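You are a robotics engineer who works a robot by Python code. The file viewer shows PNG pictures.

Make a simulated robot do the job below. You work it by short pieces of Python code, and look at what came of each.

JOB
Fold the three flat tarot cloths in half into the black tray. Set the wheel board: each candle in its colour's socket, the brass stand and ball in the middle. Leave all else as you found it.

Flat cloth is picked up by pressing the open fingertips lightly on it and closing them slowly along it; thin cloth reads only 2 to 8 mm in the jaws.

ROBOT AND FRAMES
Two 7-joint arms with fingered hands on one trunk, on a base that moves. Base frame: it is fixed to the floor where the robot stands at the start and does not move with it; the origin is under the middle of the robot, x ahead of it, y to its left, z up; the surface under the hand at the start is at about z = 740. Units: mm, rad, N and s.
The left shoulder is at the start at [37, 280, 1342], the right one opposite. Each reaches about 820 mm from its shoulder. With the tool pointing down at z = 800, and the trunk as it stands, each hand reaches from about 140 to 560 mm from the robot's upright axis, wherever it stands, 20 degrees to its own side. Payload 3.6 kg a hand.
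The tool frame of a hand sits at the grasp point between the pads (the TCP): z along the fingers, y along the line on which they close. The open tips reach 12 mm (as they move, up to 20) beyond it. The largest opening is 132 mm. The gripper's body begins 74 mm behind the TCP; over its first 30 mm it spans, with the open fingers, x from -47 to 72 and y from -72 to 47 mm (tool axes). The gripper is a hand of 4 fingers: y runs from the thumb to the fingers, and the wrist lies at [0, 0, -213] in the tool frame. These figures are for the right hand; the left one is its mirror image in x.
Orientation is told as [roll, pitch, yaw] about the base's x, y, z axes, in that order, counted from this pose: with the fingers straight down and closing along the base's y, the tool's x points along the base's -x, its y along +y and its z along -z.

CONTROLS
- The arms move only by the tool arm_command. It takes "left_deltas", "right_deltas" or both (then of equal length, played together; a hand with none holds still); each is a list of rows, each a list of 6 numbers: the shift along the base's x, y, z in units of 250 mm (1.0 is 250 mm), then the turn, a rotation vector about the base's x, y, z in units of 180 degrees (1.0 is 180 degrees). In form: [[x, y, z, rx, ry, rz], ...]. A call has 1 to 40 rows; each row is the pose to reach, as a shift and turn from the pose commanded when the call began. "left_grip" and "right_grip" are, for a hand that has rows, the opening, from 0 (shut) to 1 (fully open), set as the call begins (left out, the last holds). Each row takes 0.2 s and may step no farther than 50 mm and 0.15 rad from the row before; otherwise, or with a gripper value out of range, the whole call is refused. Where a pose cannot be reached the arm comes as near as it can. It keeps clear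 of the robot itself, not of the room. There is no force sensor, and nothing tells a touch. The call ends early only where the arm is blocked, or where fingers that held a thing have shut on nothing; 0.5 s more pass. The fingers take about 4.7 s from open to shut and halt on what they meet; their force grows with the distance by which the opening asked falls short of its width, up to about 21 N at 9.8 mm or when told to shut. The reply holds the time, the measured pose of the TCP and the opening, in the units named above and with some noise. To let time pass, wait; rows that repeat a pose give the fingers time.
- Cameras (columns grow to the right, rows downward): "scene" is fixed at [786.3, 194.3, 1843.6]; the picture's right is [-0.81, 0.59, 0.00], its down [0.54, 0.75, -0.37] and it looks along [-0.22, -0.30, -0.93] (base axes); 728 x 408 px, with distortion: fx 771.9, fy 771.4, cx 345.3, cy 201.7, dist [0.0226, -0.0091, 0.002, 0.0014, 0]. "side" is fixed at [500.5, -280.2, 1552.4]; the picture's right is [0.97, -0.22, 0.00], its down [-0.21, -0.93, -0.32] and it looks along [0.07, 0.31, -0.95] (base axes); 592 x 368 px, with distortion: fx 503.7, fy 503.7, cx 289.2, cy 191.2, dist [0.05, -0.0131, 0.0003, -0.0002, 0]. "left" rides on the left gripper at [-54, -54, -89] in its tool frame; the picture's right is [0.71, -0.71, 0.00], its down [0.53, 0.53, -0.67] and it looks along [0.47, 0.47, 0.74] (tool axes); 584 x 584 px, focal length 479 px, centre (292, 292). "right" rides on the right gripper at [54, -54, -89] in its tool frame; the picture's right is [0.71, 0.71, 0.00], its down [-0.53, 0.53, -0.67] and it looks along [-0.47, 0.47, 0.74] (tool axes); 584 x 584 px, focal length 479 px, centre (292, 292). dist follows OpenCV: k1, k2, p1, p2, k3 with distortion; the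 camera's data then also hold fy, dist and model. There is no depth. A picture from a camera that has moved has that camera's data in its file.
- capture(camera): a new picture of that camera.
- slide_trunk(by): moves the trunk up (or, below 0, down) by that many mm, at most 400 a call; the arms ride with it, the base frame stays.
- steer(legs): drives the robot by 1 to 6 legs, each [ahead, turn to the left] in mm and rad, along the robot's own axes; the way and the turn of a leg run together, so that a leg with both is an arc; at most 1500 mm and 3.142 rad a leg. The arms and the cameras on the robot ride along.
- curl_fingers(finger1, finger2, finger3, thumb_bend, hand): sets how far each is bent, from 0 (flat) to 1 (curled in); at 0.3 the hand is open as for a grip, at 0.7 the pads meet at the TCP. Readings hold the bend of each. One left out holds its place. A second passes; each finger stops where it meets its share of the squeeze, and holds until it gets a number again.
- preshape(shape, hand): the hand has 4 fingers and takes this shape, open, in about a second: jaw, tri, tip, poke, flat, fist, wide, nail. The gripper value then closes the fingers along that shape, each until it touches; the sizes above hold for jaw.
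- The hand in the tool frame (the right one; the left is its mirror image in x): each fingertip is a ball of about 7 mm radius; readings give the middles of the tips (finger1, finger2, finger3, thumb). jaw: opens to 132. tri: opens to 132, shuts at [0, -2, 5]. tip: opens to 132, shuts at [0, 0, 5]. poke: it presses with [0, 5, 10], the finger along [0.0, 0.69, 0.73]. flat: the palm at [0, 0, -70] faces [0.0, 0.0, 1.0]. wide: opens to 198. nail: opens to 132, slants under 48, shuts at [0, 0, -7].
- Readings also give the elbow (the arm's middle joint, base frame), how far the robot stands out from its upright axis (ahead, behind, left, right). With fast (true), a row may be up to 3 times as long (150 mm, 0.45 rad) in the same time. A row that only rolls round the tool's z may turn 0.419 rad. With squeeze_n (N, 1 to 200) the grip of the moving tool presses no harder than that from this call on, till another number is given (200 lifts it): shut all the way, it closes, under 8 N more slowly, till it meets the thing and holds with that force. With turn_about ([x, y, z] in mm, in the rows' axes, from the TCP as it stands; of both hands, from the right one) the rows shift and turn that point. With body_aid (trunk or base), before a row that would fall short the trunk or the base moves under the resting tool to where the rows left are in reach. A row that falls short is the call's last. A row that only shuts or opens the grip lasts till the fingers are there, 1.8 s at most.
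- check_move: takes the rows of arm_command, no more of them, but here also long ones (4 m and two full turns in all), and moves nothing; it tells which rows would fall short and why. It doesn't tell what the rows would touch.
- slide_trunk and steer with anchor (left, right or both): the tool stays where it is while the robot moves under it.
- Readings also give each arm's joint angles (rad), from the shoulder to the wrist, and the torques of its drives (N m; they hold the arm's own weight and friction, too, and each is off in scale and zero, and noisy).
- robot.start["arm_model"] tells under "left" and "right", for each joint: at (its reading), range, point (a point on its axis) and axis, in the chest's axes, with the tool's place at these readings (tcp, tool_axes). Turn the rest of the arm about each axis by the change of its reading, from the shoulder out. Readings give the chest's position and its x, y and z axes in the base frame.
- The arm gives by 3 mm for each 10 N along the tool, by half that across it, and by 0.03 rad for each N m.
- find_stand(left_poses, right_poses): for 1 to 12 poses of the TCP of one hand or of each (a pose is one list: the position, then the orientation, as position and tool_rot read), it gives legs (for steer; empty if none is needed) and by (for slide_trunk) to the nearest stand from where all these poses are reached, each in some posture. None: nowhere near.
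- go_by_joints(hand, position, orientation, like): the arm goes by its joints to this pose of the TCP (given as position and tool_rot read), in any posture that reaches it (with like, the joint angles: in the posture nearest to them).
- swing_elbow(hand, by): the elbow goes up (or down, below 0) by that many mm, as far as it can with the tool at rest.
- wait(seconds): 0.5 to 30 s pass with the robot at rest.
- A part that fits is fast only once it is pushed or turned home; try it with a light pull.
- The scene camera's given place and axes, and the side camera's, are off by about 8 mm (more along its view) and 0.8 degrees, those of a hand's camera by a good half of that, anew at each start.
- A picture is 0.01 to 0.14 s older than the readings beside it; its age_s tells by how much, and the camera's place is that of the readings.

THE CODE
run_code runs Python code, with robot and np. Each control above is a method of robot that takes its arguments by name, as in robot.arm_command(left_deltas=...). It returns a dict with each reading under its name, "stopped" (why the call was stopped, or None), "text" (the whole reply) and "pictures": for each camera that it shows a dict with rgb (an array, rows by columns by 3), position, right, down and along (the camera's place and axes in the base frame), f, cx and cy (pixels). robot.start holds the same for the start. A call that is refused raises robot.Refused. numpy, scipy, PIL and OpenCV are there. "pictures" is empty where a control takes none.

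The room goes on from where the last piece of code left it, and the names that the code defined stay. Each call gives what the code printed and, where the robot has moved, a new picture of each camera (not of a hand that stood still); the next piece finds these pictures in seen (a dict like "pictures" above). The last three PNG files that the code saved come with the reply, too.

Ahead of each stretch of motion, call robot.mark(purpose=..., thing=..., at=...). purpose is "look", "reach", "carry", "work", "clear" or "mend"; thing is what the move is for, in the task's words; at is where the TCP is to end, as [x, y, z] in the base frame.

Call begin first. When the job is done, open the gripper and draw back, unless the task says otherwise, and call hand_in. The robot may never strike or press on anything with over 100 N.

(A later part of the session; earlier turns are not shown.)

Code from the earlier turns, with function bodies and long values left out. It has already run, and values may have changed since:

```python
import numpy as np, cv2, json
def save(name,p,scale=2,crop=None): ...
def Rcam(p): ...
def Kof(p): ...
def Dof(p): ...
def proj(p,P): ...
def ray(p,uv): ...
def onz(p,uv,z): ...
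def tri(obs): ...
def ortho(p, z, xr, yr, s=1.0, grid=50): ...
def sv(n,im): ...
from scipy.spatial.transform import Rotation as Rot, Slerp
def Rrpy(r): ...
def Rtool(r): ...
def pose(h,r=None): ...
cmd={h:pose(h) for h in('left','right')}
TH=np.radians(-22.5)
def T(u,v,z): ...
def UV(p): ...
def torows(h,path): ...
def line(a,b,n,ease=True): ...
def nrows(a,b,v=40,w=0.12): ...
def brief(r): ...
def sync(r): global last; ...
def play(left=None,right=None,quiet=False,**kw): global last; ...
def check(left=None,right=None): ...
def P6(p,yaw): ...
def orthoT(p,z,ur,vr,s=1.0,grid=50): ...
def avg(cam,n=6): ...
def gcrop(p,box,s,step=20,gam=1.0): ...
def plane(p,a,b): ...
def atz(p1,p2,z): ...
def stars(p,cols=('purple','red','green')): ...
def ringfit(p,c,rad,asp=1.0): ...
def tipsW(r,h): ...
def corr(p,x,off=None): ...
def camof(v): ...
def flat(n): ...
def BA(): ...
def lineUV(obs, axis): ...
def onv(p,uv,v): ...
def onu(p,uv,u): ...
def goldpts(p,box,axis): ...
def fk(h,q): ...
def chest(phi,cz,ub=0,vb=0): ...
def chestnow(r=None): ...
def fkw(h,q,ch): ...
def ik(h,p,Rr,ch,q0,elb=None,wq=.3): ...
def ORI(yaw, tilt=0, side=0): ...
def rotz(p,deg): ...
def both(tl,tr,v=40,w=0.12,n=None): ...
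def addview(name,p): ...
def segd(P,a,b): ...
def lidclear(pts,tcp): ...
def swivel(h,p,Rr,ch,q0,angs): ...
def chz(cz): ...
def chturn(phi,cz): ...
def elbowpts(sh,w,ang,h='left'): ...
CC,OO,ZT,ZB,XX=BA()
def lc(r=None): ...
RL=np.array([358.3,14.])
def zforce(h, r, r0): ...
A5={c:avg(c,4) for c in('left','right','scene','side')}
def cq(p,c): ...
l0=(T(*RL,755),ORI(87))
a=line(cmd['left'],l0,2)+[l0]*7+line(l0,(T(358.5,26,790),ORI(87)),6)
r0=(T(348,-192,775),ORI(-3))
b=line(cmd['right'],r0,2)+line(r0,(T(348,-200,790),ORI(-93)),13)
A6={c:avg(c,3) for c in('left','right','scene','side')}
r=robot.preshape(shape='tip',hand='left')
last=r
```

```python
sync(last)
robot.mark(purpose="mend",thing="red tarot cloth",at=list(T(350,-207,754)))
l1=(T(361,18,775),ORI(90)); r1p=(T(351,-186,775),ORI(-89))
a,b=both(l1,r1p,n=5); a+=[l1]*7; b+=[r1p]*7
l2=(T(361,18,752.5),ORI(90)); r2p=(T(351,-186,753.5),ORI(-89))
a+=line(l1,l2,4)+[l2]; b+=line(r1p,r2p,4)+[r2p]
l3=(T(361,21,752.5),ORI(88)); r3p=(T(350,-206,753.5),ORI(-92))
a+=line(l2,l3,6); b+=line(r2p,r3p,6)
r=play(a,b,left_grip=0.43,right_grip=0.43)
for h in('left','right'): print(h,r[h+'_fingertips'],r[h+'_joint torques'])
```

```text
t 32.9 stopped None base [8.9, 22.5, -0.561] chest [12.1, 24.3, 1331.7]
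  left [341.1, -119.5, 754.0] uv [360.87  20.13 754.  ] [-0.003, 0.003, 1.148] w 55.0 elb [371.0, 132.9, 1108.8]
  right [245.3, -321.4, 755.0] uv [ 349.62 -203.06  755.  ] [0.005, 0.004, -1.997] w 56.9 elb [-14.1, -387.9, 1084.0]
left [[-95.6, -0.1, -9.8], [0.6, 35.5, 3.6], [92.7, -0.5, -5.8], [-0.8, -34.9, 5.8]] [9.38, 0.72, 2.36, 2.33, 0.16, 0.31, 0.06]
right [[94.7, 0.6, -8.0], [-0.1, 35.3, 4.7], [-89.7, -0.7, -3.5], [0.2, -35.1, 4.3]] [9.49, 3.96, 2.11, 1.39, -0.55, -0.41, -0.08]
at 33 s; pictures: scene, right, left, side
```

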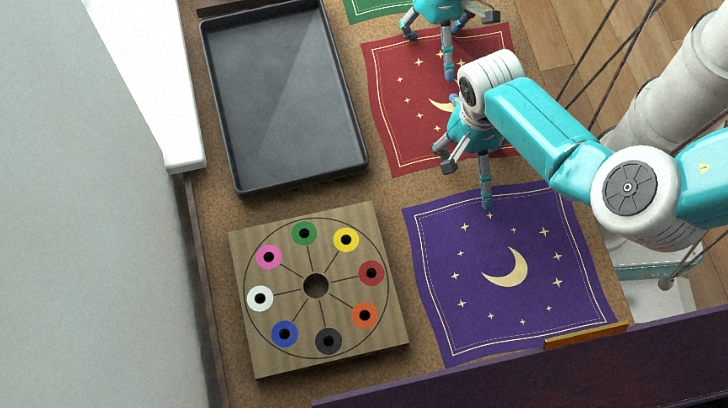

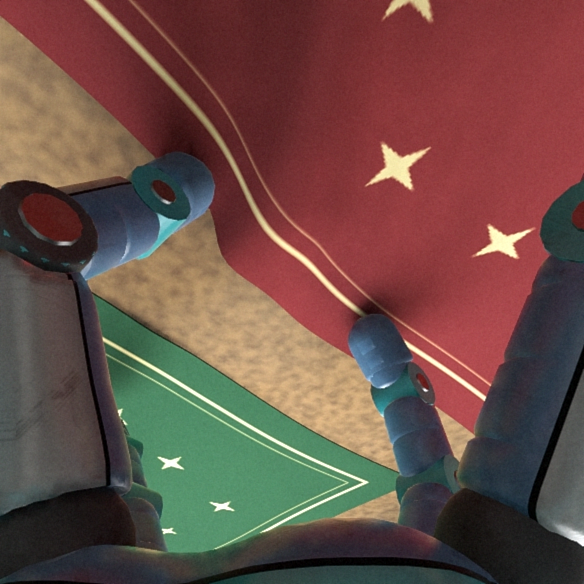

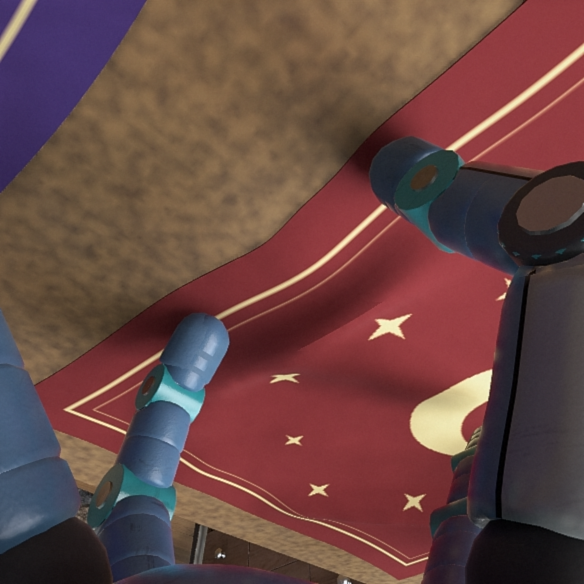

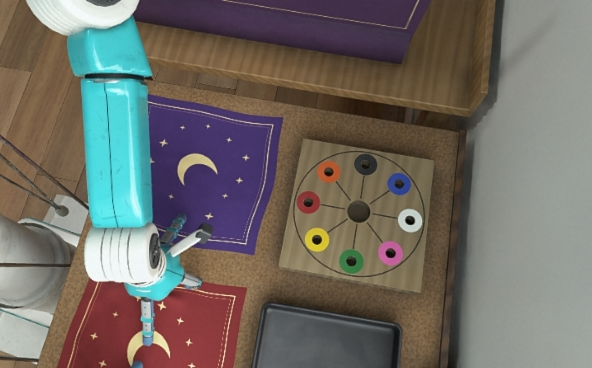

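```python
robot.mark(purpose="work",thing="red tarot cloth",at=list(T(350,-201,753)))
l4=(T(361,19.5,752.5),ORI(88)); r4p=(T(350,-201.5,753.5),ORI(-92))
a,b=both(l4,r4p,n=2); a+=[l4]*9; b+=[r4p]*9
r=play(a,b,left_grip=0.0,right_grip=0.0)
for h in('left','right'): print(h,r[h+'_fingertips'],r[h+'_joint torques'])
```

```text
t 35.6 stopped None base [8.9, 22.5, -0.561] chest [12.3, 24.0, 1331.7]
  left [340.9, -120.2, 753.5] uv [360.95  19.41 753.5 ] [0.0, 0.001, 1.152] w 10.5 elb [369.9, 131.8, 1109.1]
  right [246.0, -319.8, 753.7] uv [ 349.66 -201.32  753.7 ] [0.003, -0.002, -1.998] w 10.5 elb [-12.2, -385.9, 1083.0]
left [[-83.9, 0.0, -0.2], [-0.9, 0.4, -1.8], [85.2, -0.1, 0.1], [0.2, -11.1, 1.9]] [10.2, -0.23, 2.93, 2.96, 0.02, 0.11, 0.1]
right [[91.0, 0.1, -5.2], [-0.2, 10.8, 1.4], [-91.3, 0.1, -4.9], [0.8, -2.0, 2.4]] [11.13, 1.71, 2.69, 2.78, -0.05, 0.06, -0.08]
at 36 s; pictures: scene, right, left, side
```

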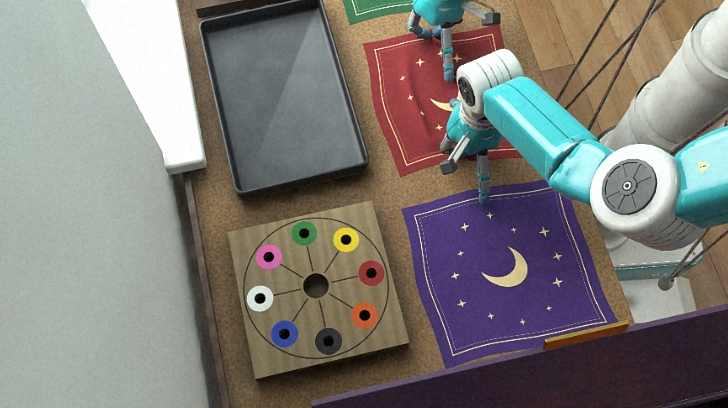

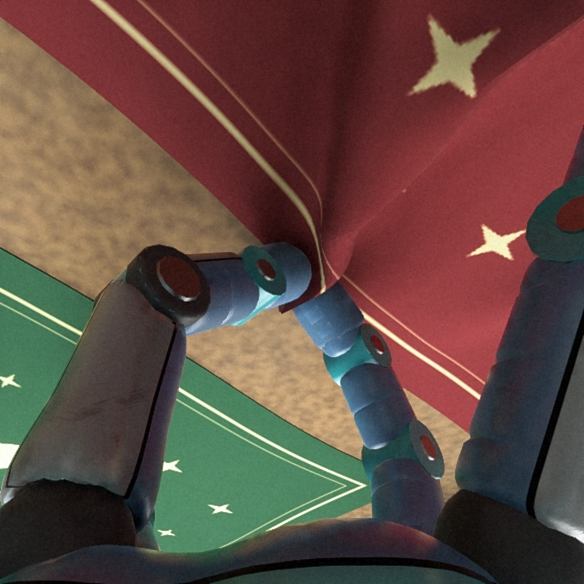

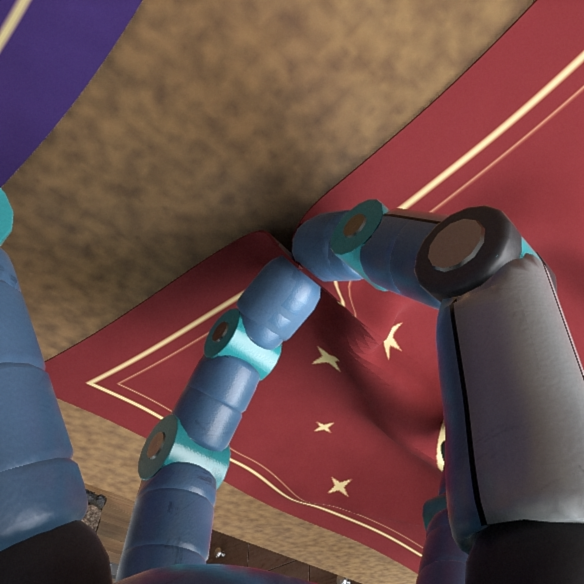

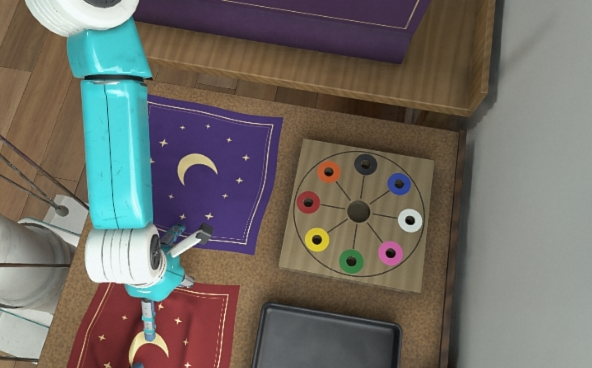

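```python
robot.mark(purpose="work",thing="red tarot cloth",at=list(T(350,-200,800)))
a,b=both((T(361,18,800),ORI(88)),(T(350,-200,800),ORI(-92)),n=6)
r=play(a,b)
for h in('left','right'): print(h,r[h+'_fingertips'],r[h+'_bend'])
```

```text
t 38.0 stopped None base [8.9, 22.5, -0.561] chest [12.5, 23.9, 1332.1]
  left [341.4, -120.9, 801.0] uv [361.68  18.95 801.  ] [0.002, 0.002, 1.145] w 7.4 elb [393.9, 142.0, 1124.9]
  right [246.9, -318.3, 799.8] uv [ 349.91 -199.59  799.8 ] [0.003, -0.002, -1.998] w 10.1 elb [-18.0, -407.1, 1095.2]
left [[-76.5, 0.1, 3.9], [0.2, 0.4, 0.0], [85.2, -0.1, 0.1], [0.4, -9.5, 4.2]] [0.26, 0.75, 0.17, 0.67]
right [[84.8, 0.2, 0.0], [0.2, 11.5, 3.3], [-75.4, 0.4, 4.1], [0.2, -1.4, 2.2]] [0.17, 0.69, 0.28, 0.74]
at 38 s; pictures: scene, right, left, side
```

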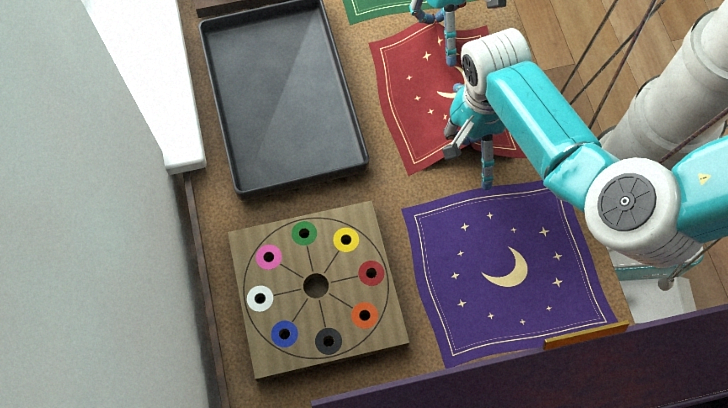

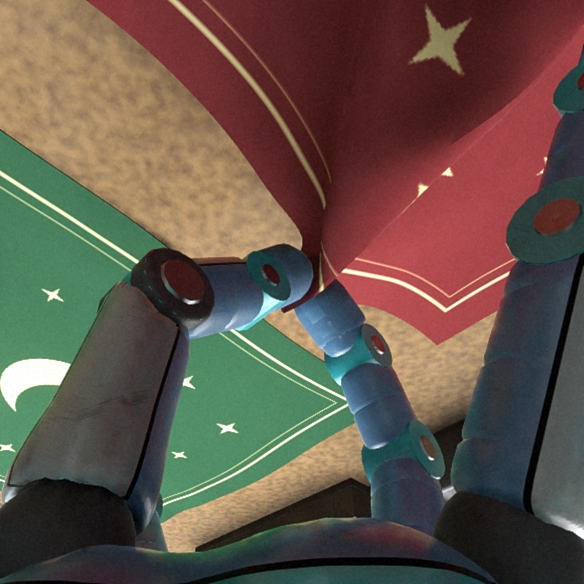

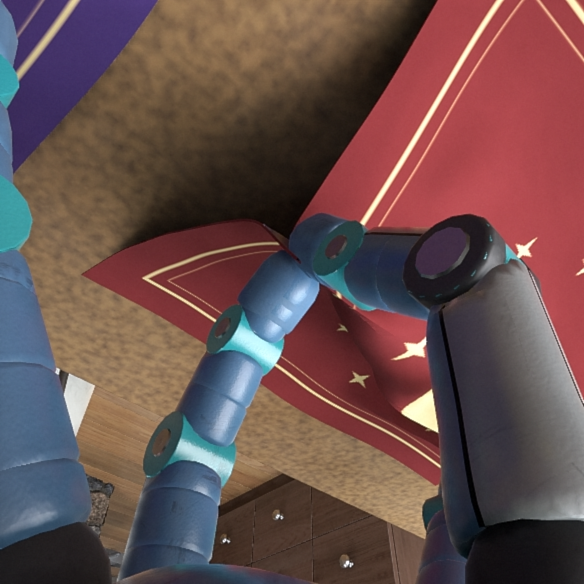

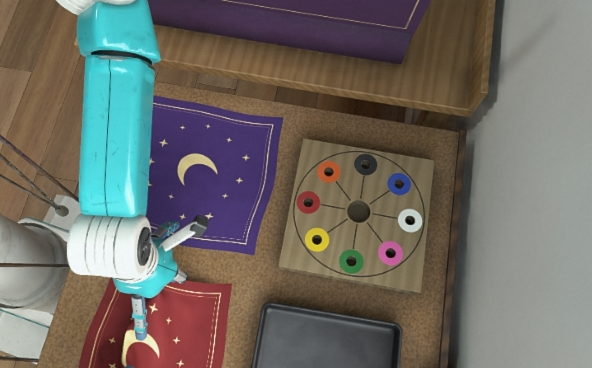

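```python
from scipy.interpolate import PchipInterpolator
def spline(h,wps,n):
    # wps: list of (fraction, position, rotation); smooth path of n rows from the commanded pose
    p0,r0=cmd[h]; s=[0]+[w[0] for w in wps]; P=np.array([p0]+[w[1] for w in wps]); 
    Rs=[r0]+[w[2] for w in wps]; sl=Slerp(s,Rot.concatenate(Rs)); f=PchipInterpolator(s,P)
    t=np.arange(1,n+1)/n; t=np.clip(0.6*t+0.4*(3*t*t-2*t**3),0,1)
    return [(f(x),sl(x)) for x in t]
def steps(h,pa):
    q=[cmd[h]]+list(pa); return round(max(np.linalg.norm(q[i+1][0]-q[i][0]) for i in range(len(pa))),1),round(max((q[i+1][1]*q[i][1].inv()).magnitude() for i in range(len(pa))),3)
robot.mark(purpose="work",thing="red tarot cloth",at=list(T(420,-245,920)))
a=spline('left',[(.55,T(365,12,880),ORI(89)),(1,T(420,-27,920),ORI(90,10))],12)
b=spline('right',[(.55,T(357,-206,880),ORI(-91)),(1,T(420,-245,920),ORI(-90,10))],12)
print(steps('left',a),check(a,b))
r=play(a,b); lc()
for h in('left','right'): print(h,r[h+'_fingertips'],r[h+'_bend'])
```

```text
(np.float64(16.9), 0.038) every row is in reach
left fingertips at the last pose, as now bent (base frame): [[408.0, -114.0, 916.0], [378.0, -185.0, 920.0], [346.0, -263.0, 920.0], [388.0, -189.0, 918.0]]
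right fingertips at the last pose, as now bent (base frame): [[327.0, -308.0, 920.0], [306.0, -392.0, 920.0], [266.0, -456.0, 917.0], [294.0, -387.0, 918.0]]
t 41.5 stopped None base [8.9, 22.5, -0.561] chest [12.5, 23.8, 1332.1]
  left [377.6, -185.2, 920.7] uv [419.73 -26.6  920.7 ] [-0.173, -0.002, 1.178] w 7.4 elb [420.9, 102.9, 1180.9]
  right [294.3, -387.0, 920.5] uv [ 420.   -244.92  920.5 ] [0.178, -0.003, -1.969] w 10.1 elb [-17.0, -457.0, 1142.1]
  lid clear 61 elbow uv [ 350.  257. 1180.] swivel 18 q [1.019, 0.253, -1.316, 1.454, -2.279, 1.452, 1.566]
left [[-76.5, 0.1, 3.9], [0.2, 0.4, 0.0], [85.2, -0.1, 0.1], [0.0, -8.9, 3.7]] [0.26, 0.75, 0.17, 0.67]
right [[84.8, 0.2, 0.0], [0.2, 11.5, 3.3], [-75.4, 0.4, 4.1], [0.2, -1.4, 2.2]] [0.17, 0.69, 0.28, 0.74]
at 42 s; pictures: scene, right, left, side
```

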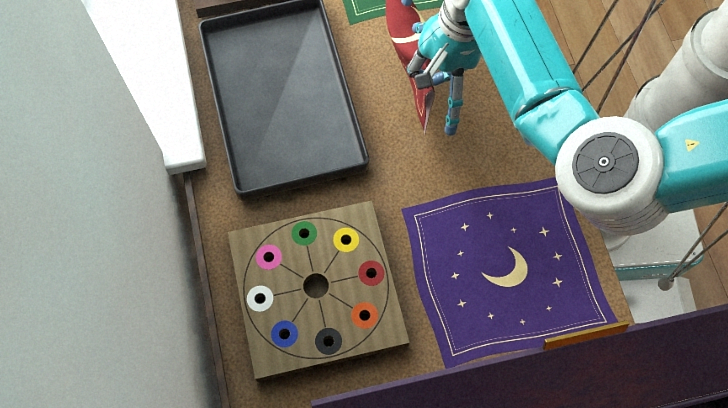

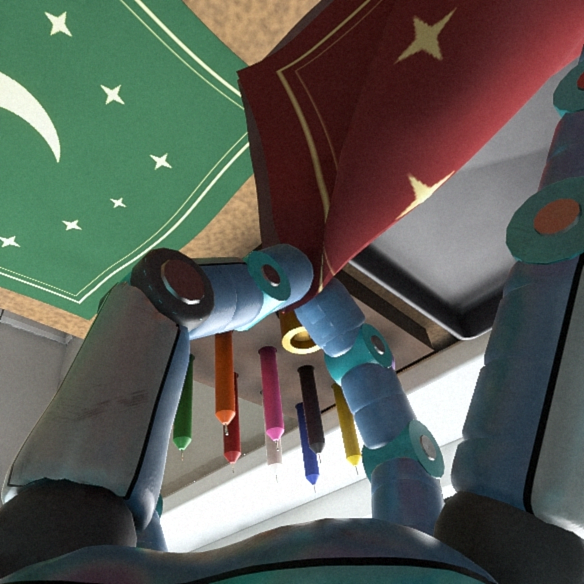

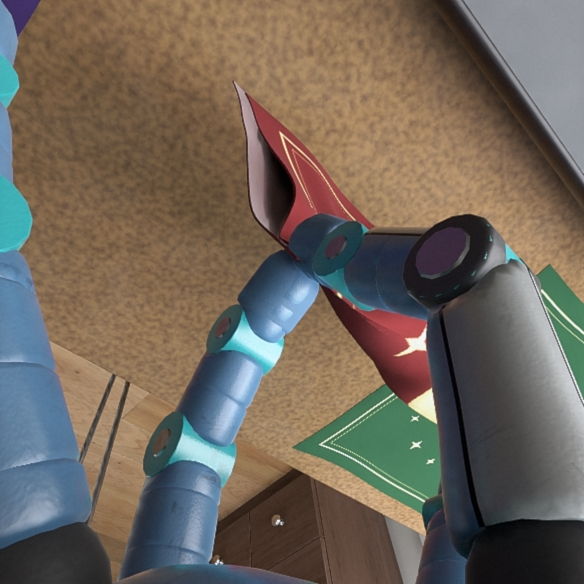

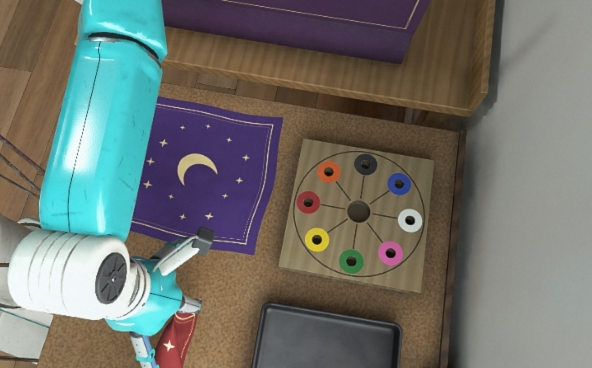

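```python
A7={c:avg(c,3) for c in('left','right','scene')}; r7=last
X,e=tri([(cq(A7['left'],'left'),(234,81)),(cq(A7['scene'],'scene'),(425,134.5))]); print(UV(X),e)
print('right corner',onv(cq(A7['right'],'right'),[(238,71)],-262))
sv('a',gcrop(A7['scene'],(360,0,500,160),6,10))
ch0=chestnow(); qL,qR=np.array(last['left_joint angles']),np.array(last['right_joint angles'])
for cz in(1110,1150,1190):
  for u,z,t in((600,915,30),(700,900,45),(700,870,45),(680,850,42),(620,800,28),(570,775,15),(570,775,22)):
    ql,el,pl=ik('left',T(u,-27,z),ORI(90,t),chz(cz),qL); qr,er,pr=ik('right',T(u,-245,z),ORI(-90,t),chz(cz),qR)
    print(cz,u,z,t,ql,round(el,1),qr,round(er,1),round(lidclear(pl,T(u,-27,z))))
```

```text
[427.5   -4.29 794.74] [0.7, 0.7]
right corner [[ 426.17 -262.    763.06]]
1110 600 915 30 [ 1.35  0.32 -1.05  1.26 -2.34  1.55  1.27] 0.0 [ 1.02  0.43 -0.51  1.36  0.63 -1.56  0.5 ] 0.0 45
1110 700 900 45 [ 1.47  0.25 -1.36  0.88 -2.36  1.12  1.3 ] 0.0 [ 1.2   0.43 -0.85  0.94  0.72 -0.97  0.56] 0.0 49
1110 700 870 45 [ 1.43  0.22 -1.38  0.82 -2.39  1.07  1.32] 0.0 [ 1.17  0.4  -0.88  0.9   0.7  -0.9   0.57] 0.0 50
1110 680 850 42 [ 1.39  0.23 -1.37  0.9  -2.39  1.11  1.34] 0.0 [ 1.12  0.42 -0.86  0.98  0.69 -0.97  0.58] 0.0 49
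1110 620 800 28 [ 1.28  0.23 -1.25  0.98 -2.3   1.25  1.25] 0.0 [ 1.01  0.41 -0.77  1.07  0.72 -1.21  0.52] 0.0 48
1110 570 775 15 [ 1.18  0.18 -1.06  0.99 -2.28  1.42  1.14] 0.0 [ 0.95  0.36 -0.65  1.1   0.72 -1.46  0.44] 0.0 49
1110 570 775 22 [ 1.2   0.24 -1.2   1.12 -2.31  1.35  1.3 ] 0.0 [ 0.88  0.42 -0.68  1.24  0.66 -1.38  0.52] 0.0 47
1150 600 915 30 [ 1.32  0.31 -1.13  1.24 -2.34  1.47  1.31] 0.0 [ 0.98  0.45 -0.59  1.34  0.65 -1.45  0.53] 0.0 48
1150 700 900 45 [ 1.41  0.2  -1.39  0.8  -2.4   1.05  1.32] 0.0 [ 1.16  0.39 -0.89  0.88  0.7  -0.88  0.57] 0.0 56
1150 700 870 45 [ 1.38  0.16 -1.42  0.72 -2.42  0.99  1.33] 0.0 [ 1.15  0.37 -0.94  0.81  0.71 -0.8   0.58] 0.0 56
1150 680 850 42 [ 1.35  0.17 -1.41  0.79 -2.41  1.03  1.35] 0.0 [ 1.09  0.38 -0.9   0.89  0.68 -0.86  0.58] 0.0 54
1150 620 800 28 [ 1.26  0.18 -1.33  0.87 -2.29  1.15  1.26] 0.0 [ 0.97  0.36 -0.77  0.98  0.68 -1.12  0.49] 0.0 52
1150 570 775 15 [ 1.25  0.18 -1.35  0.89 -2.06  1.21  1.2 ] 0.0 [ 0.91  0.31 -0.64  1.    0.67 -1.37  0.4 ] 0.0 51
1150 570 775 22 [ 1.19  0.21 -1.3   1.03 -2.28  1.24  1.32] 0.0 [ 0.85  0.38 -0.7   1.16  0.63 -1.28  0.5 ] 0.0 48
1190 600 915 30 [ 1.3   0.3  -1.23  1.19 -2.34  1.37  1.35] 0.0 [ 0.97  0.49 -0.73  1.3   0.69 -1.32  0.59] 0.0 64
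1190 700 900 45 [ 1.37  0.14 -1.43  0.69 -2.42  0.97  1.33] 0.0 [ 1.15  0.35 -0.95  0.78  0.71 -0.77  0.58] 0.0 73
1190 700 870 45 [ 1.33  0.06 -1.46  0.55 -2.41  0.88  1.32] 0.0 [ 1.12  0.29 -0.93  0.67  0.69 -0.69  0.53] 0.0 74
1190 680 850 42 [ 1.3   0.09 -1.45  0.64 -2.42  0.93  1.34] 0.0 [ 1.08  0.33 -0.96  0.76  0.7  -0.74  0.58] 0.0 72
1190 620 800 28 [ 1.24  0.1  -1.42  0.72 -2.25  1.03  1.25] 0.0 [ 0.93  0.28 -0.7   0.85  0.6  -1.04  0.41] 0.0 68
1190 570 775 15 [ 1.23  0.1  -1.44  0.73 -2.01  1.1   1.16] 0.0 [ 0.89  0.26 -0.65  0.87  0.64 -1.26  0.36] 0.0 68
1190 570 775 22 [ 1.18  0.15 -1.41  0.89 -2.24  1.11  1.32] 0.0 [ 0.81  0.32 -0.69  1.04  0.58 -1.18  0.45] 0.0 63
at 42 s; pictures: a.png
```

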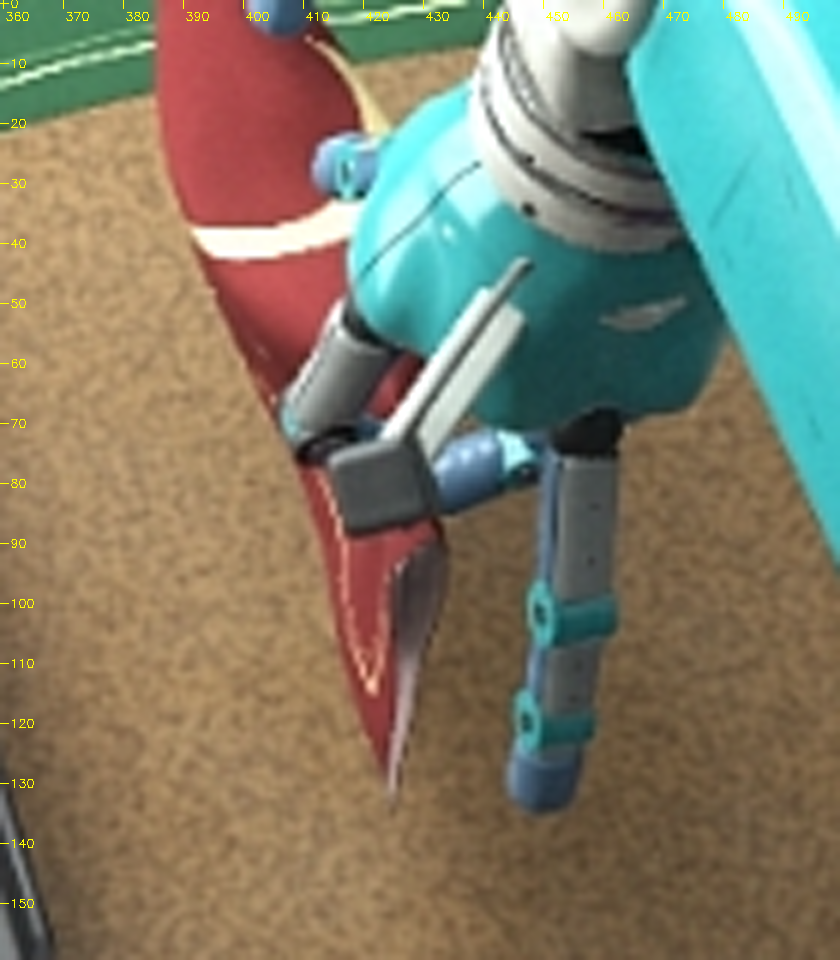

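```python
robot.mark(purpose="carry",thing="red tarot cloth",at=list(T(575,-245,777)))
r=robot.slide_trunk(by=-165,anchor='both'); sync(r); brief(r); lc()
print(r['chest axes'],r['stands out'])
def pairpath(wps,n,vl,vr,yl=90,yr=-90):
    a=spline('left',[(s,T(u,vl,z),ORI(yl,t)) for s,u,z,t in wps],n); b=spline('right',[(s,T(u,vr,z),ORI(yr,t)) for s,u,z,t in wps],n); return a,b
a,b=pairpath([(.6,600,922,30),(1,695,890,44)],13,-27,-245)
print(steps('left',a),check(a,b))
```

```text
t 44.8 stopped None base [8.9, 22.5, -0.561] chest [16.3, 21.3, 1166.3]
  left [377.6, -184.8, 920.9] uv [419.58 -26.23 920.9 ] [-0.171, 0.0, 1.181] w 7.4 elb [458.1, 90.7, 1088.0]
  right [294.5, -387.5, 921.5] uv [ 420.37 -245.3   921.5 ] [0.178, -0.003, -1.967] w 10.1 elb [13.1, -493.0, 1040.9]
  lid clear 48 elbow uv [ 389.  260. 1088.] swivel 19 q [1.248, 0.351, -1.091, 1.723, -2.039, 1.775, 1.66]
[[0.8467, -0.5315, -0.0238], [0.5316, 0.847, 0.0], [0.0201, -0.0127, 0.9997]] [500.0, 250.0, 360.0, 510.0]
(np.float64(26.2), 0.054) every row is in reach
left fingertips at the last pose, as now bent (base frame): [[664.0, -221.0, 886.0], [632.0, -291.0, 889.0], [600.0, -369.0, 889.0], [641.0, -294.0, 893.0]]
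right fingertips at the last pose, as now bent (base frame): [[581.0, -413.0, 889.0], [558.0, -496.0, 895.0], [522.0, -562.0, 886.0], [549.0, -492.0, 887.0]]
at 45 s; pictures: scene, side
```

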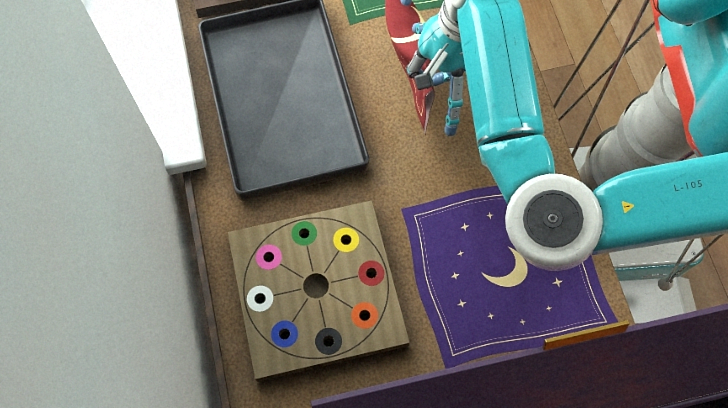

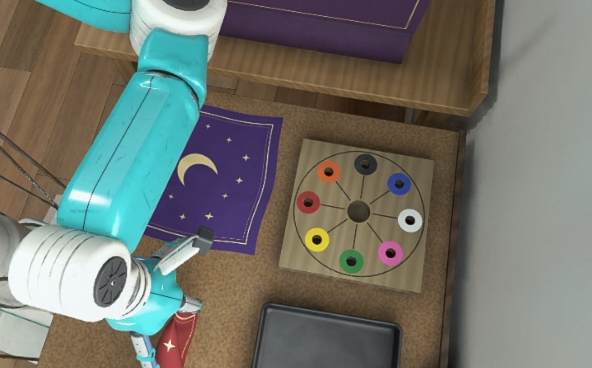

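```python
a,b=pairpath([(.6,595,922,30),(1,685,888,42)],13,-27,-245)
r=play(a,b); lc()
A8={c:avg(c,3) for c in('left','right','scene','side')}; r8=last
sv('a',gcrop(A8['scene'],(170,0,400,210),5,10))
```

```text
t 47.8 stopped None base [8.9, 22.5, -0.561] chest [16.4, 21.2, 1166.5]
  left [622.1, -287.4, 886.6] uv [684.73 -27.46 886.6 ] [-0.735, -0.002, 1.18] w 7.4 elb [432.9, 45.0, 1104.9]
  right [539.4, -487.6, 887.2] uv [ 684.94 -244.06  887.2 ] [0.726, -0.002, -1.965] w 10.1 elb [119.1, -422.0, 1055.9]
  lid clear 59 elbow uv [ 383.  208. 1105.] swivel 4 q [1.361, 0.213, -1.319, 0.871, -2.464, 1.11, 1.325]
at 49 s; pictures: scene, right, left, side, a.png
```

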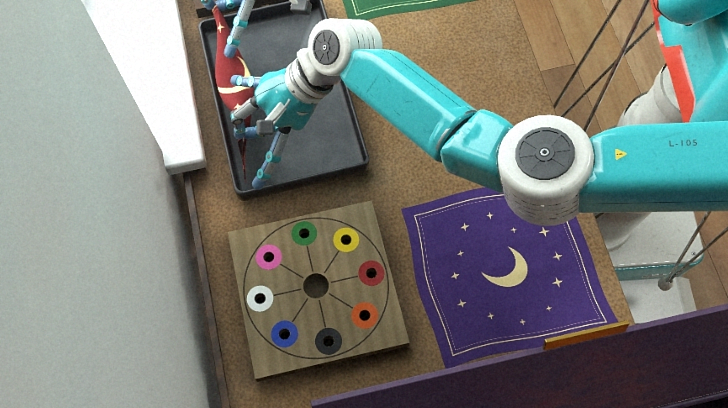

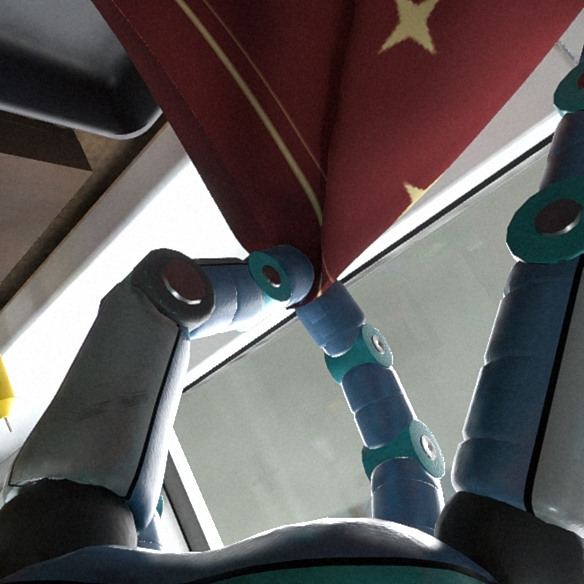

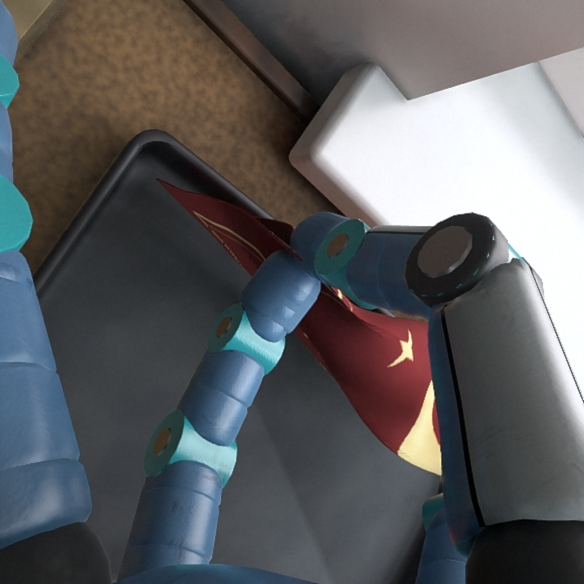

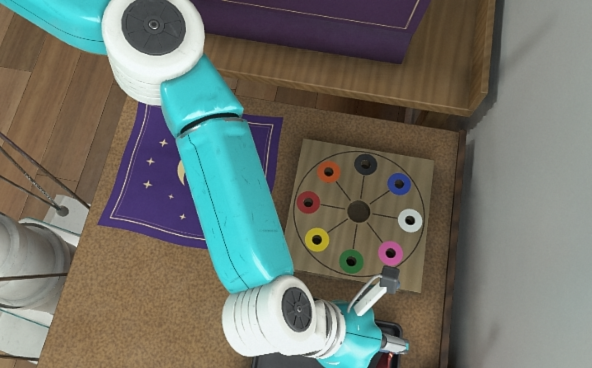

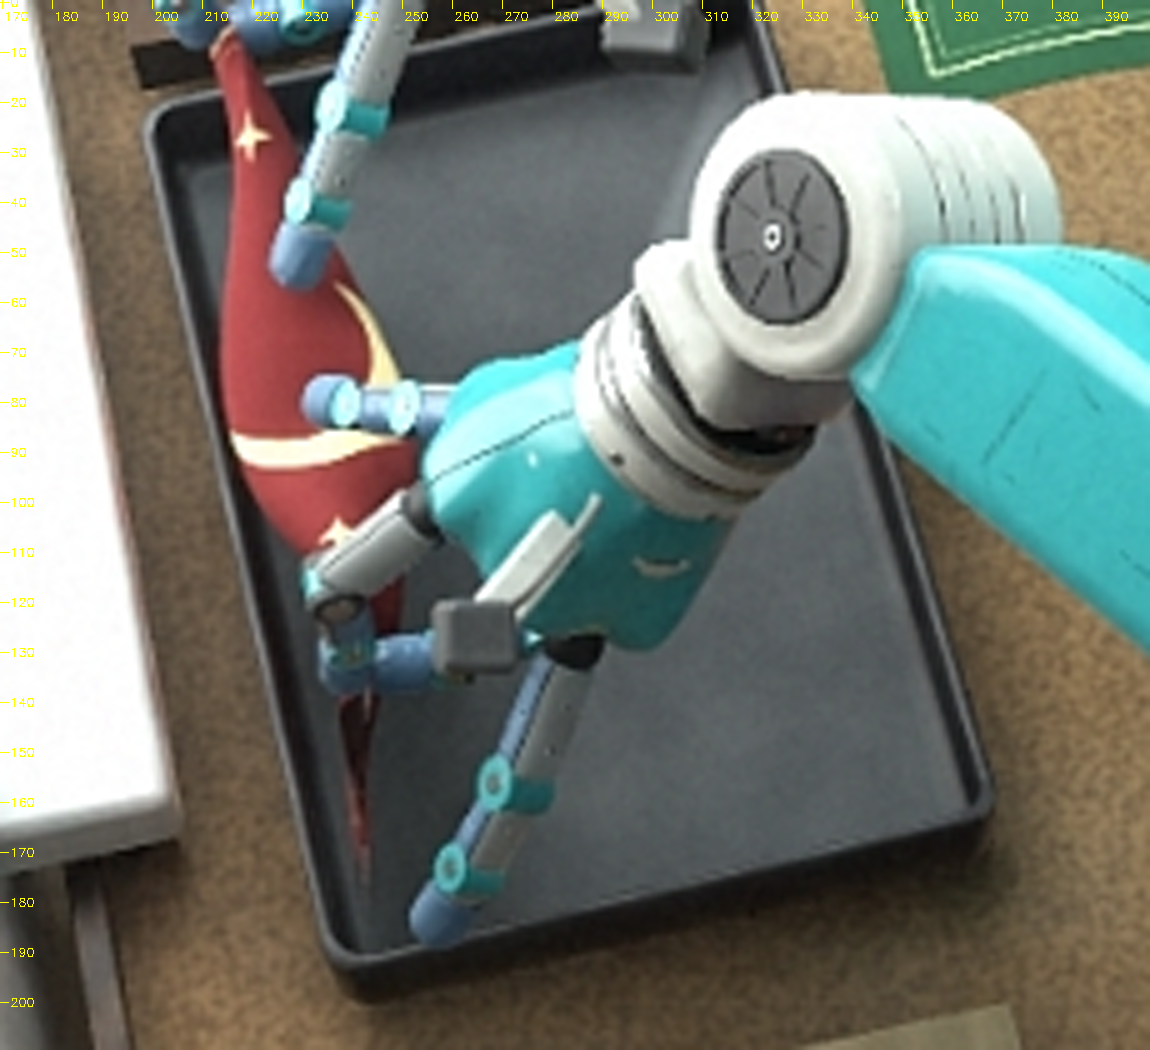

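```python
a,b=pairpath([(.14,682,870,42),(.55,630,829,32),(1,574,779,20)],14,-28,-245)
print(steps('left',a),check(a,b))
r=play(a,b); lc()
A9={c:avg(c,3) for c in('scene','side')}
sv('a',gcrop(A9['scene'],(170,0,400,210),5,10))
```

```text
(np.float64(15.5), 0.039) every row is in reach
left fingertips at the last pose, as now bent (base frame): [[551.0, -175.0, 775.0], [521.0, -246.0, 779.0], [487.0, -324.0, 778.0], [530.0, -250.0, 778.0]]
right fingertips at the last pose, as now bent (base frame): [[469.0, -367.0, 778.0], [448.0, -450.0, 779.0], [409.0, -515.0, 774.0], [436.0, -445.0, 776.0]]
t 51.9 stopped None base [8.9, 22.5, -0.561] chest [16.4, 21.2, 1166.3]
  left [519.3, -245.8, 778.1] uv [573.83 -28.36 778.1 ] [-0.348, 0.0, 1.182] w 7.4 elb [422.8, 61.0, 1055.1]
  right [436.1, -444.9, 777.1] uv [ 573.16 -244.15  777.1 ] [0.342, 0.0, -1.965] w 10.1 elb [82.0, -429.1, 1011.9]
  lid clear 53 elbow uv [ 368.  218. 1055.] swivel 11 q [1.199, 0.188, -1.29, 0.969, -2.258, 1.225, 1.278]
at 52 s; pictures: scene, right, left, side, a.png
```

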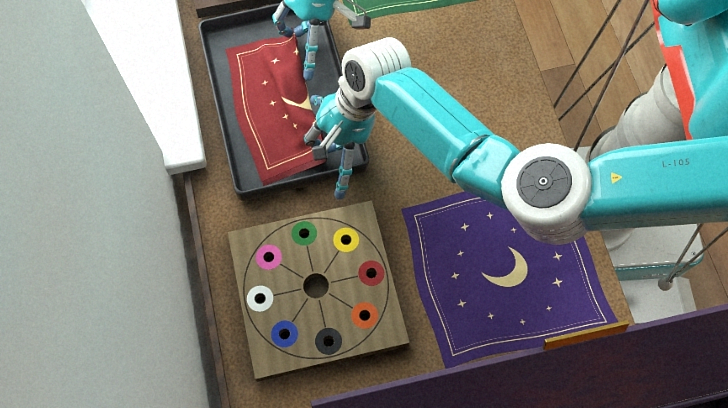

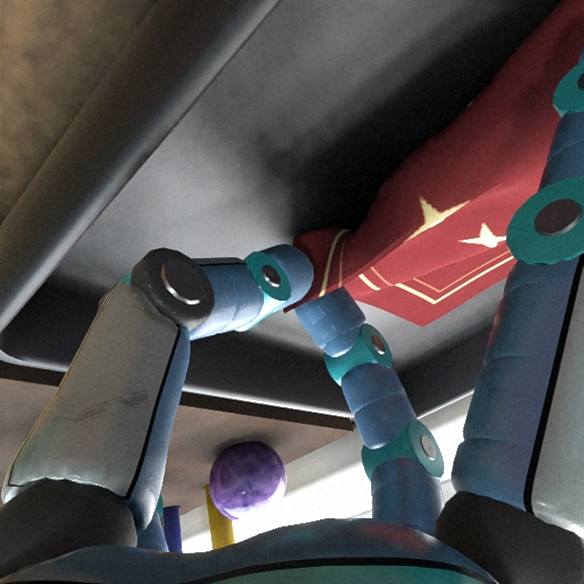

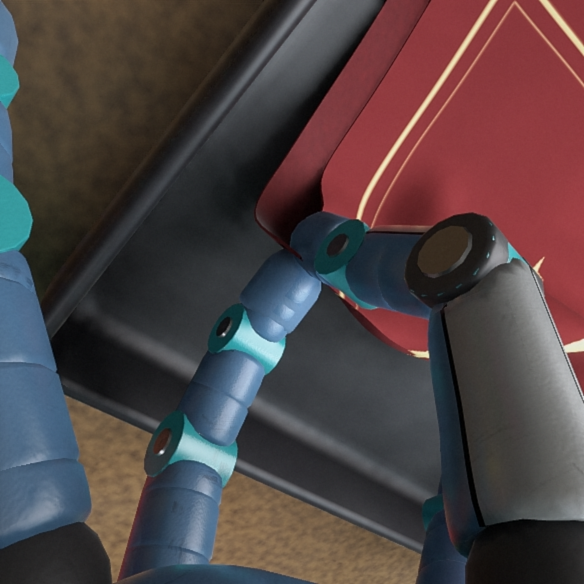

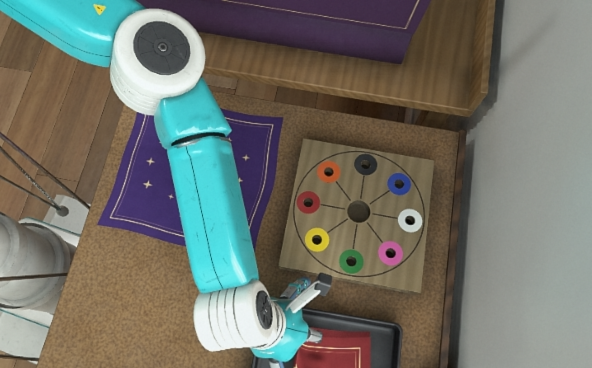

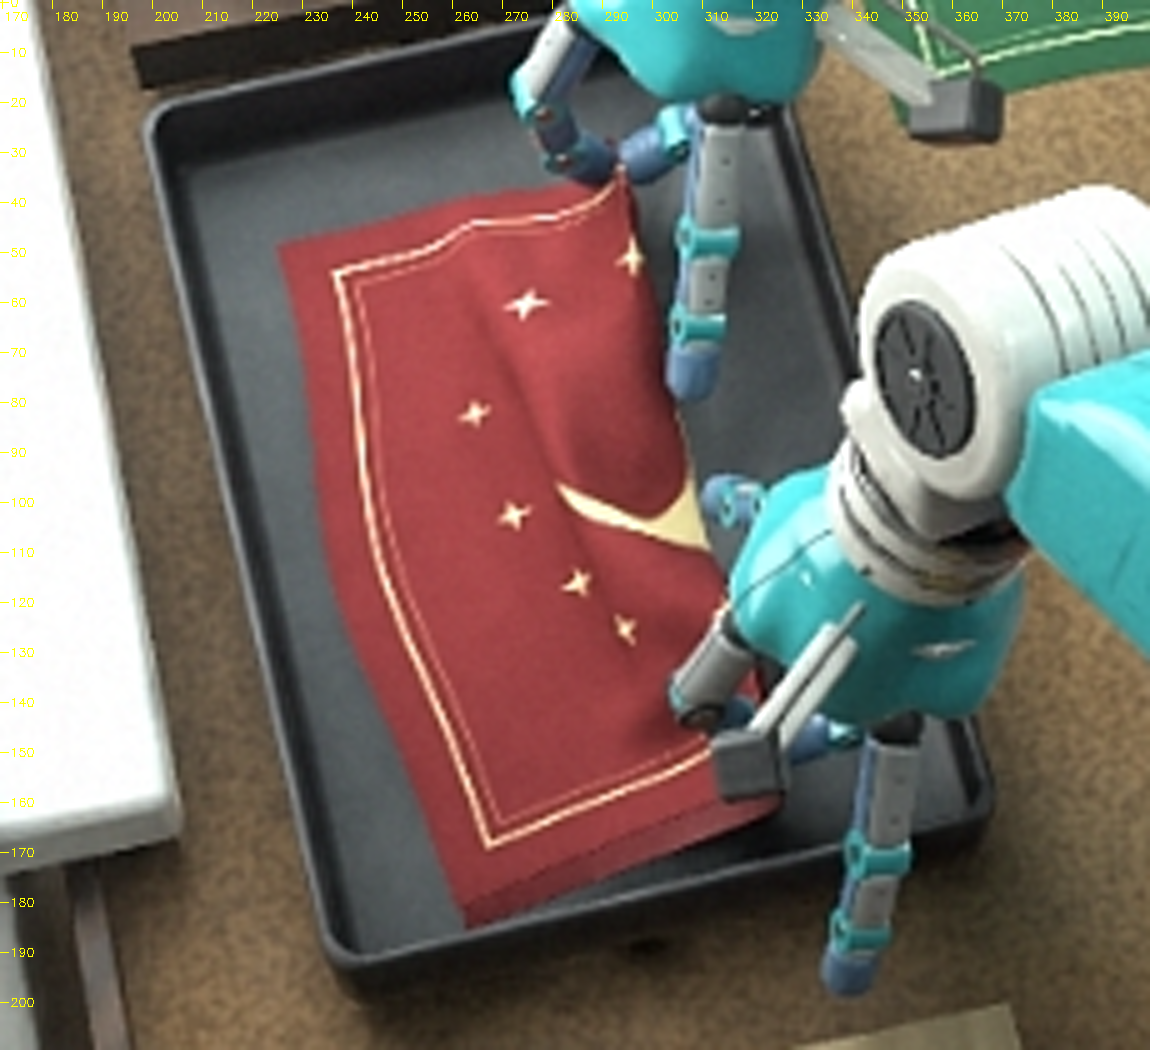

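```python
robot.mark(purpose="clear",thing="red tarot cloth",at=list(T(470,-260,860)))
wp=[(.25,568,777,20),(.45,556,785,18),(.7,535,825,12),(1,470,860,4)]
a,b=pairpath(wp,15,-28,-245)
r=play(a,b,left_grip=0.43,right_grip=0.43); lc()
for h in('left','right'): print(h,r[h+'_fingertips'],r[h+'_bend'])
def chturn(phi,dz=0,r=None):
    r=r or last; c,R=chestnow(r); x,y,hd=r['robot x, y, heading']
    piv=np.array([c[0],c[1],0])+Rot.from_euler('z',hd).apply([41,-7,0]); Rz=Rot.from_euler('z',np.radians(phi)+TH-hd).as_matrix()
    return piv+Rz@(c-piv)+[0,0,dz],Rz@R
qL,qR=np.array(last['left_joint angles']),np.array(last['right_joint angles'])
for dz in(0,-50,-90):
  for phi in(-24,-28,-32,-36,-40):
    ch=chturn(phi,dz); ql,el,pl=ik('left',T(351.5,-273,753),ORI(90),ch,qL); qr,er,pr=ik('right',T(346,-490,753),ORI(-90),ch,qR)
    print(dz,phi,UV(ch[0]).round(),ql,round(el,1),qr,round(er,1))
```

```text
t 55.4 stopped None base [9.0, 22.5, -0.561] chest [16.2, 21.2, 1166.9]
  left [423.4, -205.6, 859.4] uv [469.85 -27.92 859.4 ] [-0.072, -0.005, 1.18] w 56.2 elb [452.0, 86.0, 1079.1]
  right [339.9, -405.6, 858.2] uv [ 469.24 -244.65  858.2 ] [0.066, 0.0, -1.963] w 56.9 elb [48.0, -468.9, 1033.0]
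  lid clear 49 elbow uv [ 384.  252. 1079.] swivel 16 q [1.232, 0.319, -1.168, 1.398, -1.991, 1.581, 1.426]
left [[-96.1, -0.4, -9.5], [-0.2, 34.7, 6.0], [90.1, -0.2, -3.7], [0.5, -34.4, 5.4]] [0.05, 0.53, 0.11, 0.53]
right [[96.2, -0.3, -10.7], [-0.3, 34.6, 4.6], [-96.2, 0.0, -8.9], [-0.2, -34.9, 4.9]] [0.06, 0.53, 0.05, 0.53]
0 -24 [  11.   35. 1167.] [ 1.38 -0.38 -1.57  0.34 -1.59  1.18  1.42] 14.3 [ 0.75  0.68 -0.68  1.17  0.96 -1.5  -0.01] 0.0
0 -28 [  13.   37. 1167.] [ 1.37 -0.38 -1.56  0.26 -1.58  1.2   1.4 ] 2.3 [ 0.84  0.6  -0.74  1.04  0.97 -1.47 -0.07] 0.0
0 -32 [  15.   40. 1167.] [ 1.27 -0.2  -1.34  0.58 -1.89  1.28  1.59] 0.0 [ 0.95  0.51 -0.84  0.9   1.02 -1.42 -0.12] 0.0
0 -36 [  17.   42. 1167.] [ 1.19 -0.08 -1.24  0.77 -2.02  1.35  1.69] 0.0 [ 1.05  0.4  -0.92  0.7   1.07 -1.36 -0.21] 0.0
0 -40 [  19.   44. 1167.] [ 1.1   0.01 -1.13  0.92 -2.15  1.43  1.76] 0.0 [ 1.16  0.21 -0.87  0.37  1.03 -1.3  -0.38] 0.0
-50 -24 [  11.   35. 1117.] [ 1.49 -0.38 -1.56  0.33 -1.51  1.27  1.41] 0.8 [ 0.79  0.75 -0.67  1.29  1.03 -1.59  0.05] 0.0
-50 -28 [  13.   37. 1117.] [ 1.38 -0.21 -1.32  0.62 -1.83  1.35  1.58] 0.0 [ 0.88  0.66 -0.73  1.17  1.02 -1.57 -0.01] 0.0
-50 -32 [  15.   40. 1117.] [ 1.36 -0.08 -1.36  0.8  -1.82  1.36  1.71] 0.0 [ 0.99  0.59 -0.85  1.04  1.08 -1.51 -0.05] 0.0
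-50 -36 [  17.   42. 1117.] [ 1.2  -0.02 -1.11  0.94 -2.09  1.51  1.75] 0.0 [ 1.12  0.52 -1.02  0.89  1.2  -1.43 -0.1 ] 0.0
-50 -40 [  19.   44. 1117.] [ 1.12  0.05 -1.04  1.06 -2.18  1.57  1.8 ] 0.0 [ 1.21  0.39 -1.11  0.69  1.27 -1.38 -0.2 ] 0.0
-90 -24 [  11.   35. 1077.] [ 1.5  -0.27 -1.33  0.57 -1.73  1.39  1.53] 0.0 [ 0.83  0.8  -0.67  1.36  1.09 -1.66  0.09] 0.0
-90 -28 [  13.   37. 1077.] [ 1.55 -0.12 -1.53  0.76 -1.52  1.3   1.66] 0.0 [ 0.94  0.74 -0.77  1.25  1.11 -1.62  0.05] 0.0
-90 -32 [  15.   40. 1077.] [ 1.43 -0.02 -1.35  0.91 -1.75  1.41  1.76] 0.0 [ 1.03  0.65 -0.85  1.13  1.13 -1.58 -0.01] 0.0
-90 -36 [  17.   42. 1077.] [ 1.23  0.01 -1.04  1.03 -2.1   1.61  1.78] 0.0 [ 1.11  0.54 -0.9   0.98  1.14 -1.55 -0.08] 0.0
-90 -40 [  19.   44. 1077.] [ 1.15  0.08 -0.98  1.15 -2.16  1.67  1.83] 0.0 [ 1.24  0.45 -1.08  0.81  1.28 -1.46 -0.14] 0.0
at 55 s; pictures: scene, right, left, side
```

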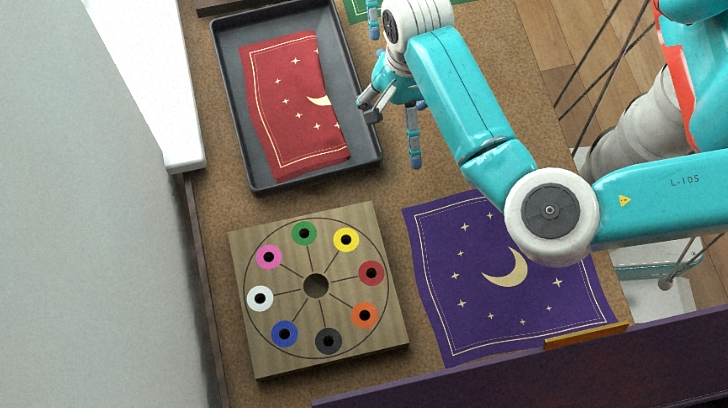

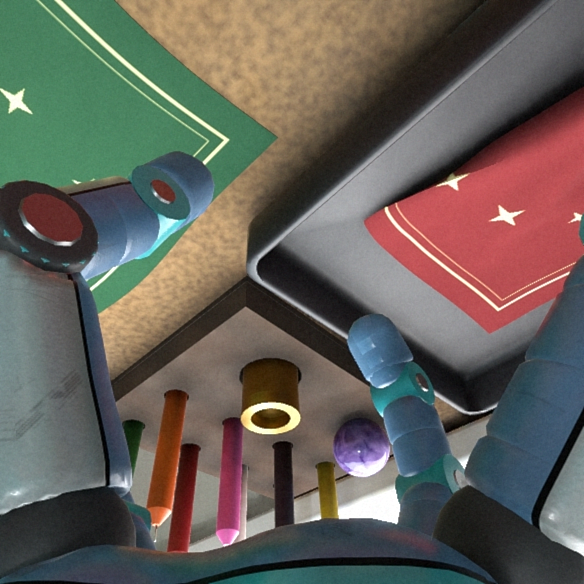

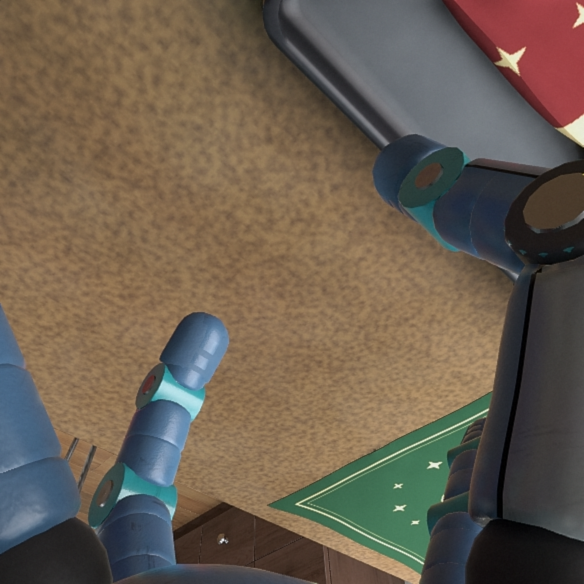

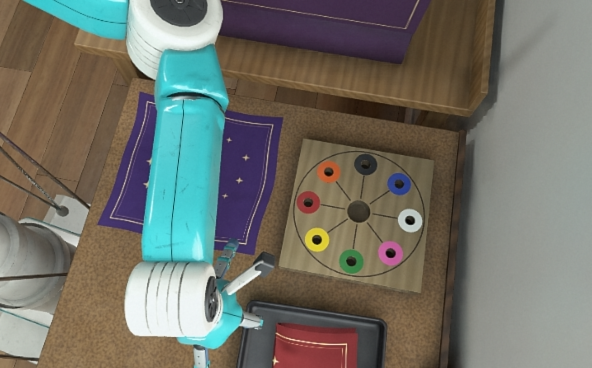

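```python
A10={c:avg(c,4) for c in('scene','side','right')}; r10=last
sv('a',np.hstack([orthoT(cq(A10['scene'],'scene'),776,(460,760),(-340,60),2.2,20),orthoT(cq(A10['scene'],'scene'),748,(460,760),(-340,60),2.2,20)]))
sv('b',orthoT(cq(A10['right'],'right'),742.5,(300,760),(-560,-120),2.2,20))
```

```text
at 55 s; pictures: a.png, b.png
```

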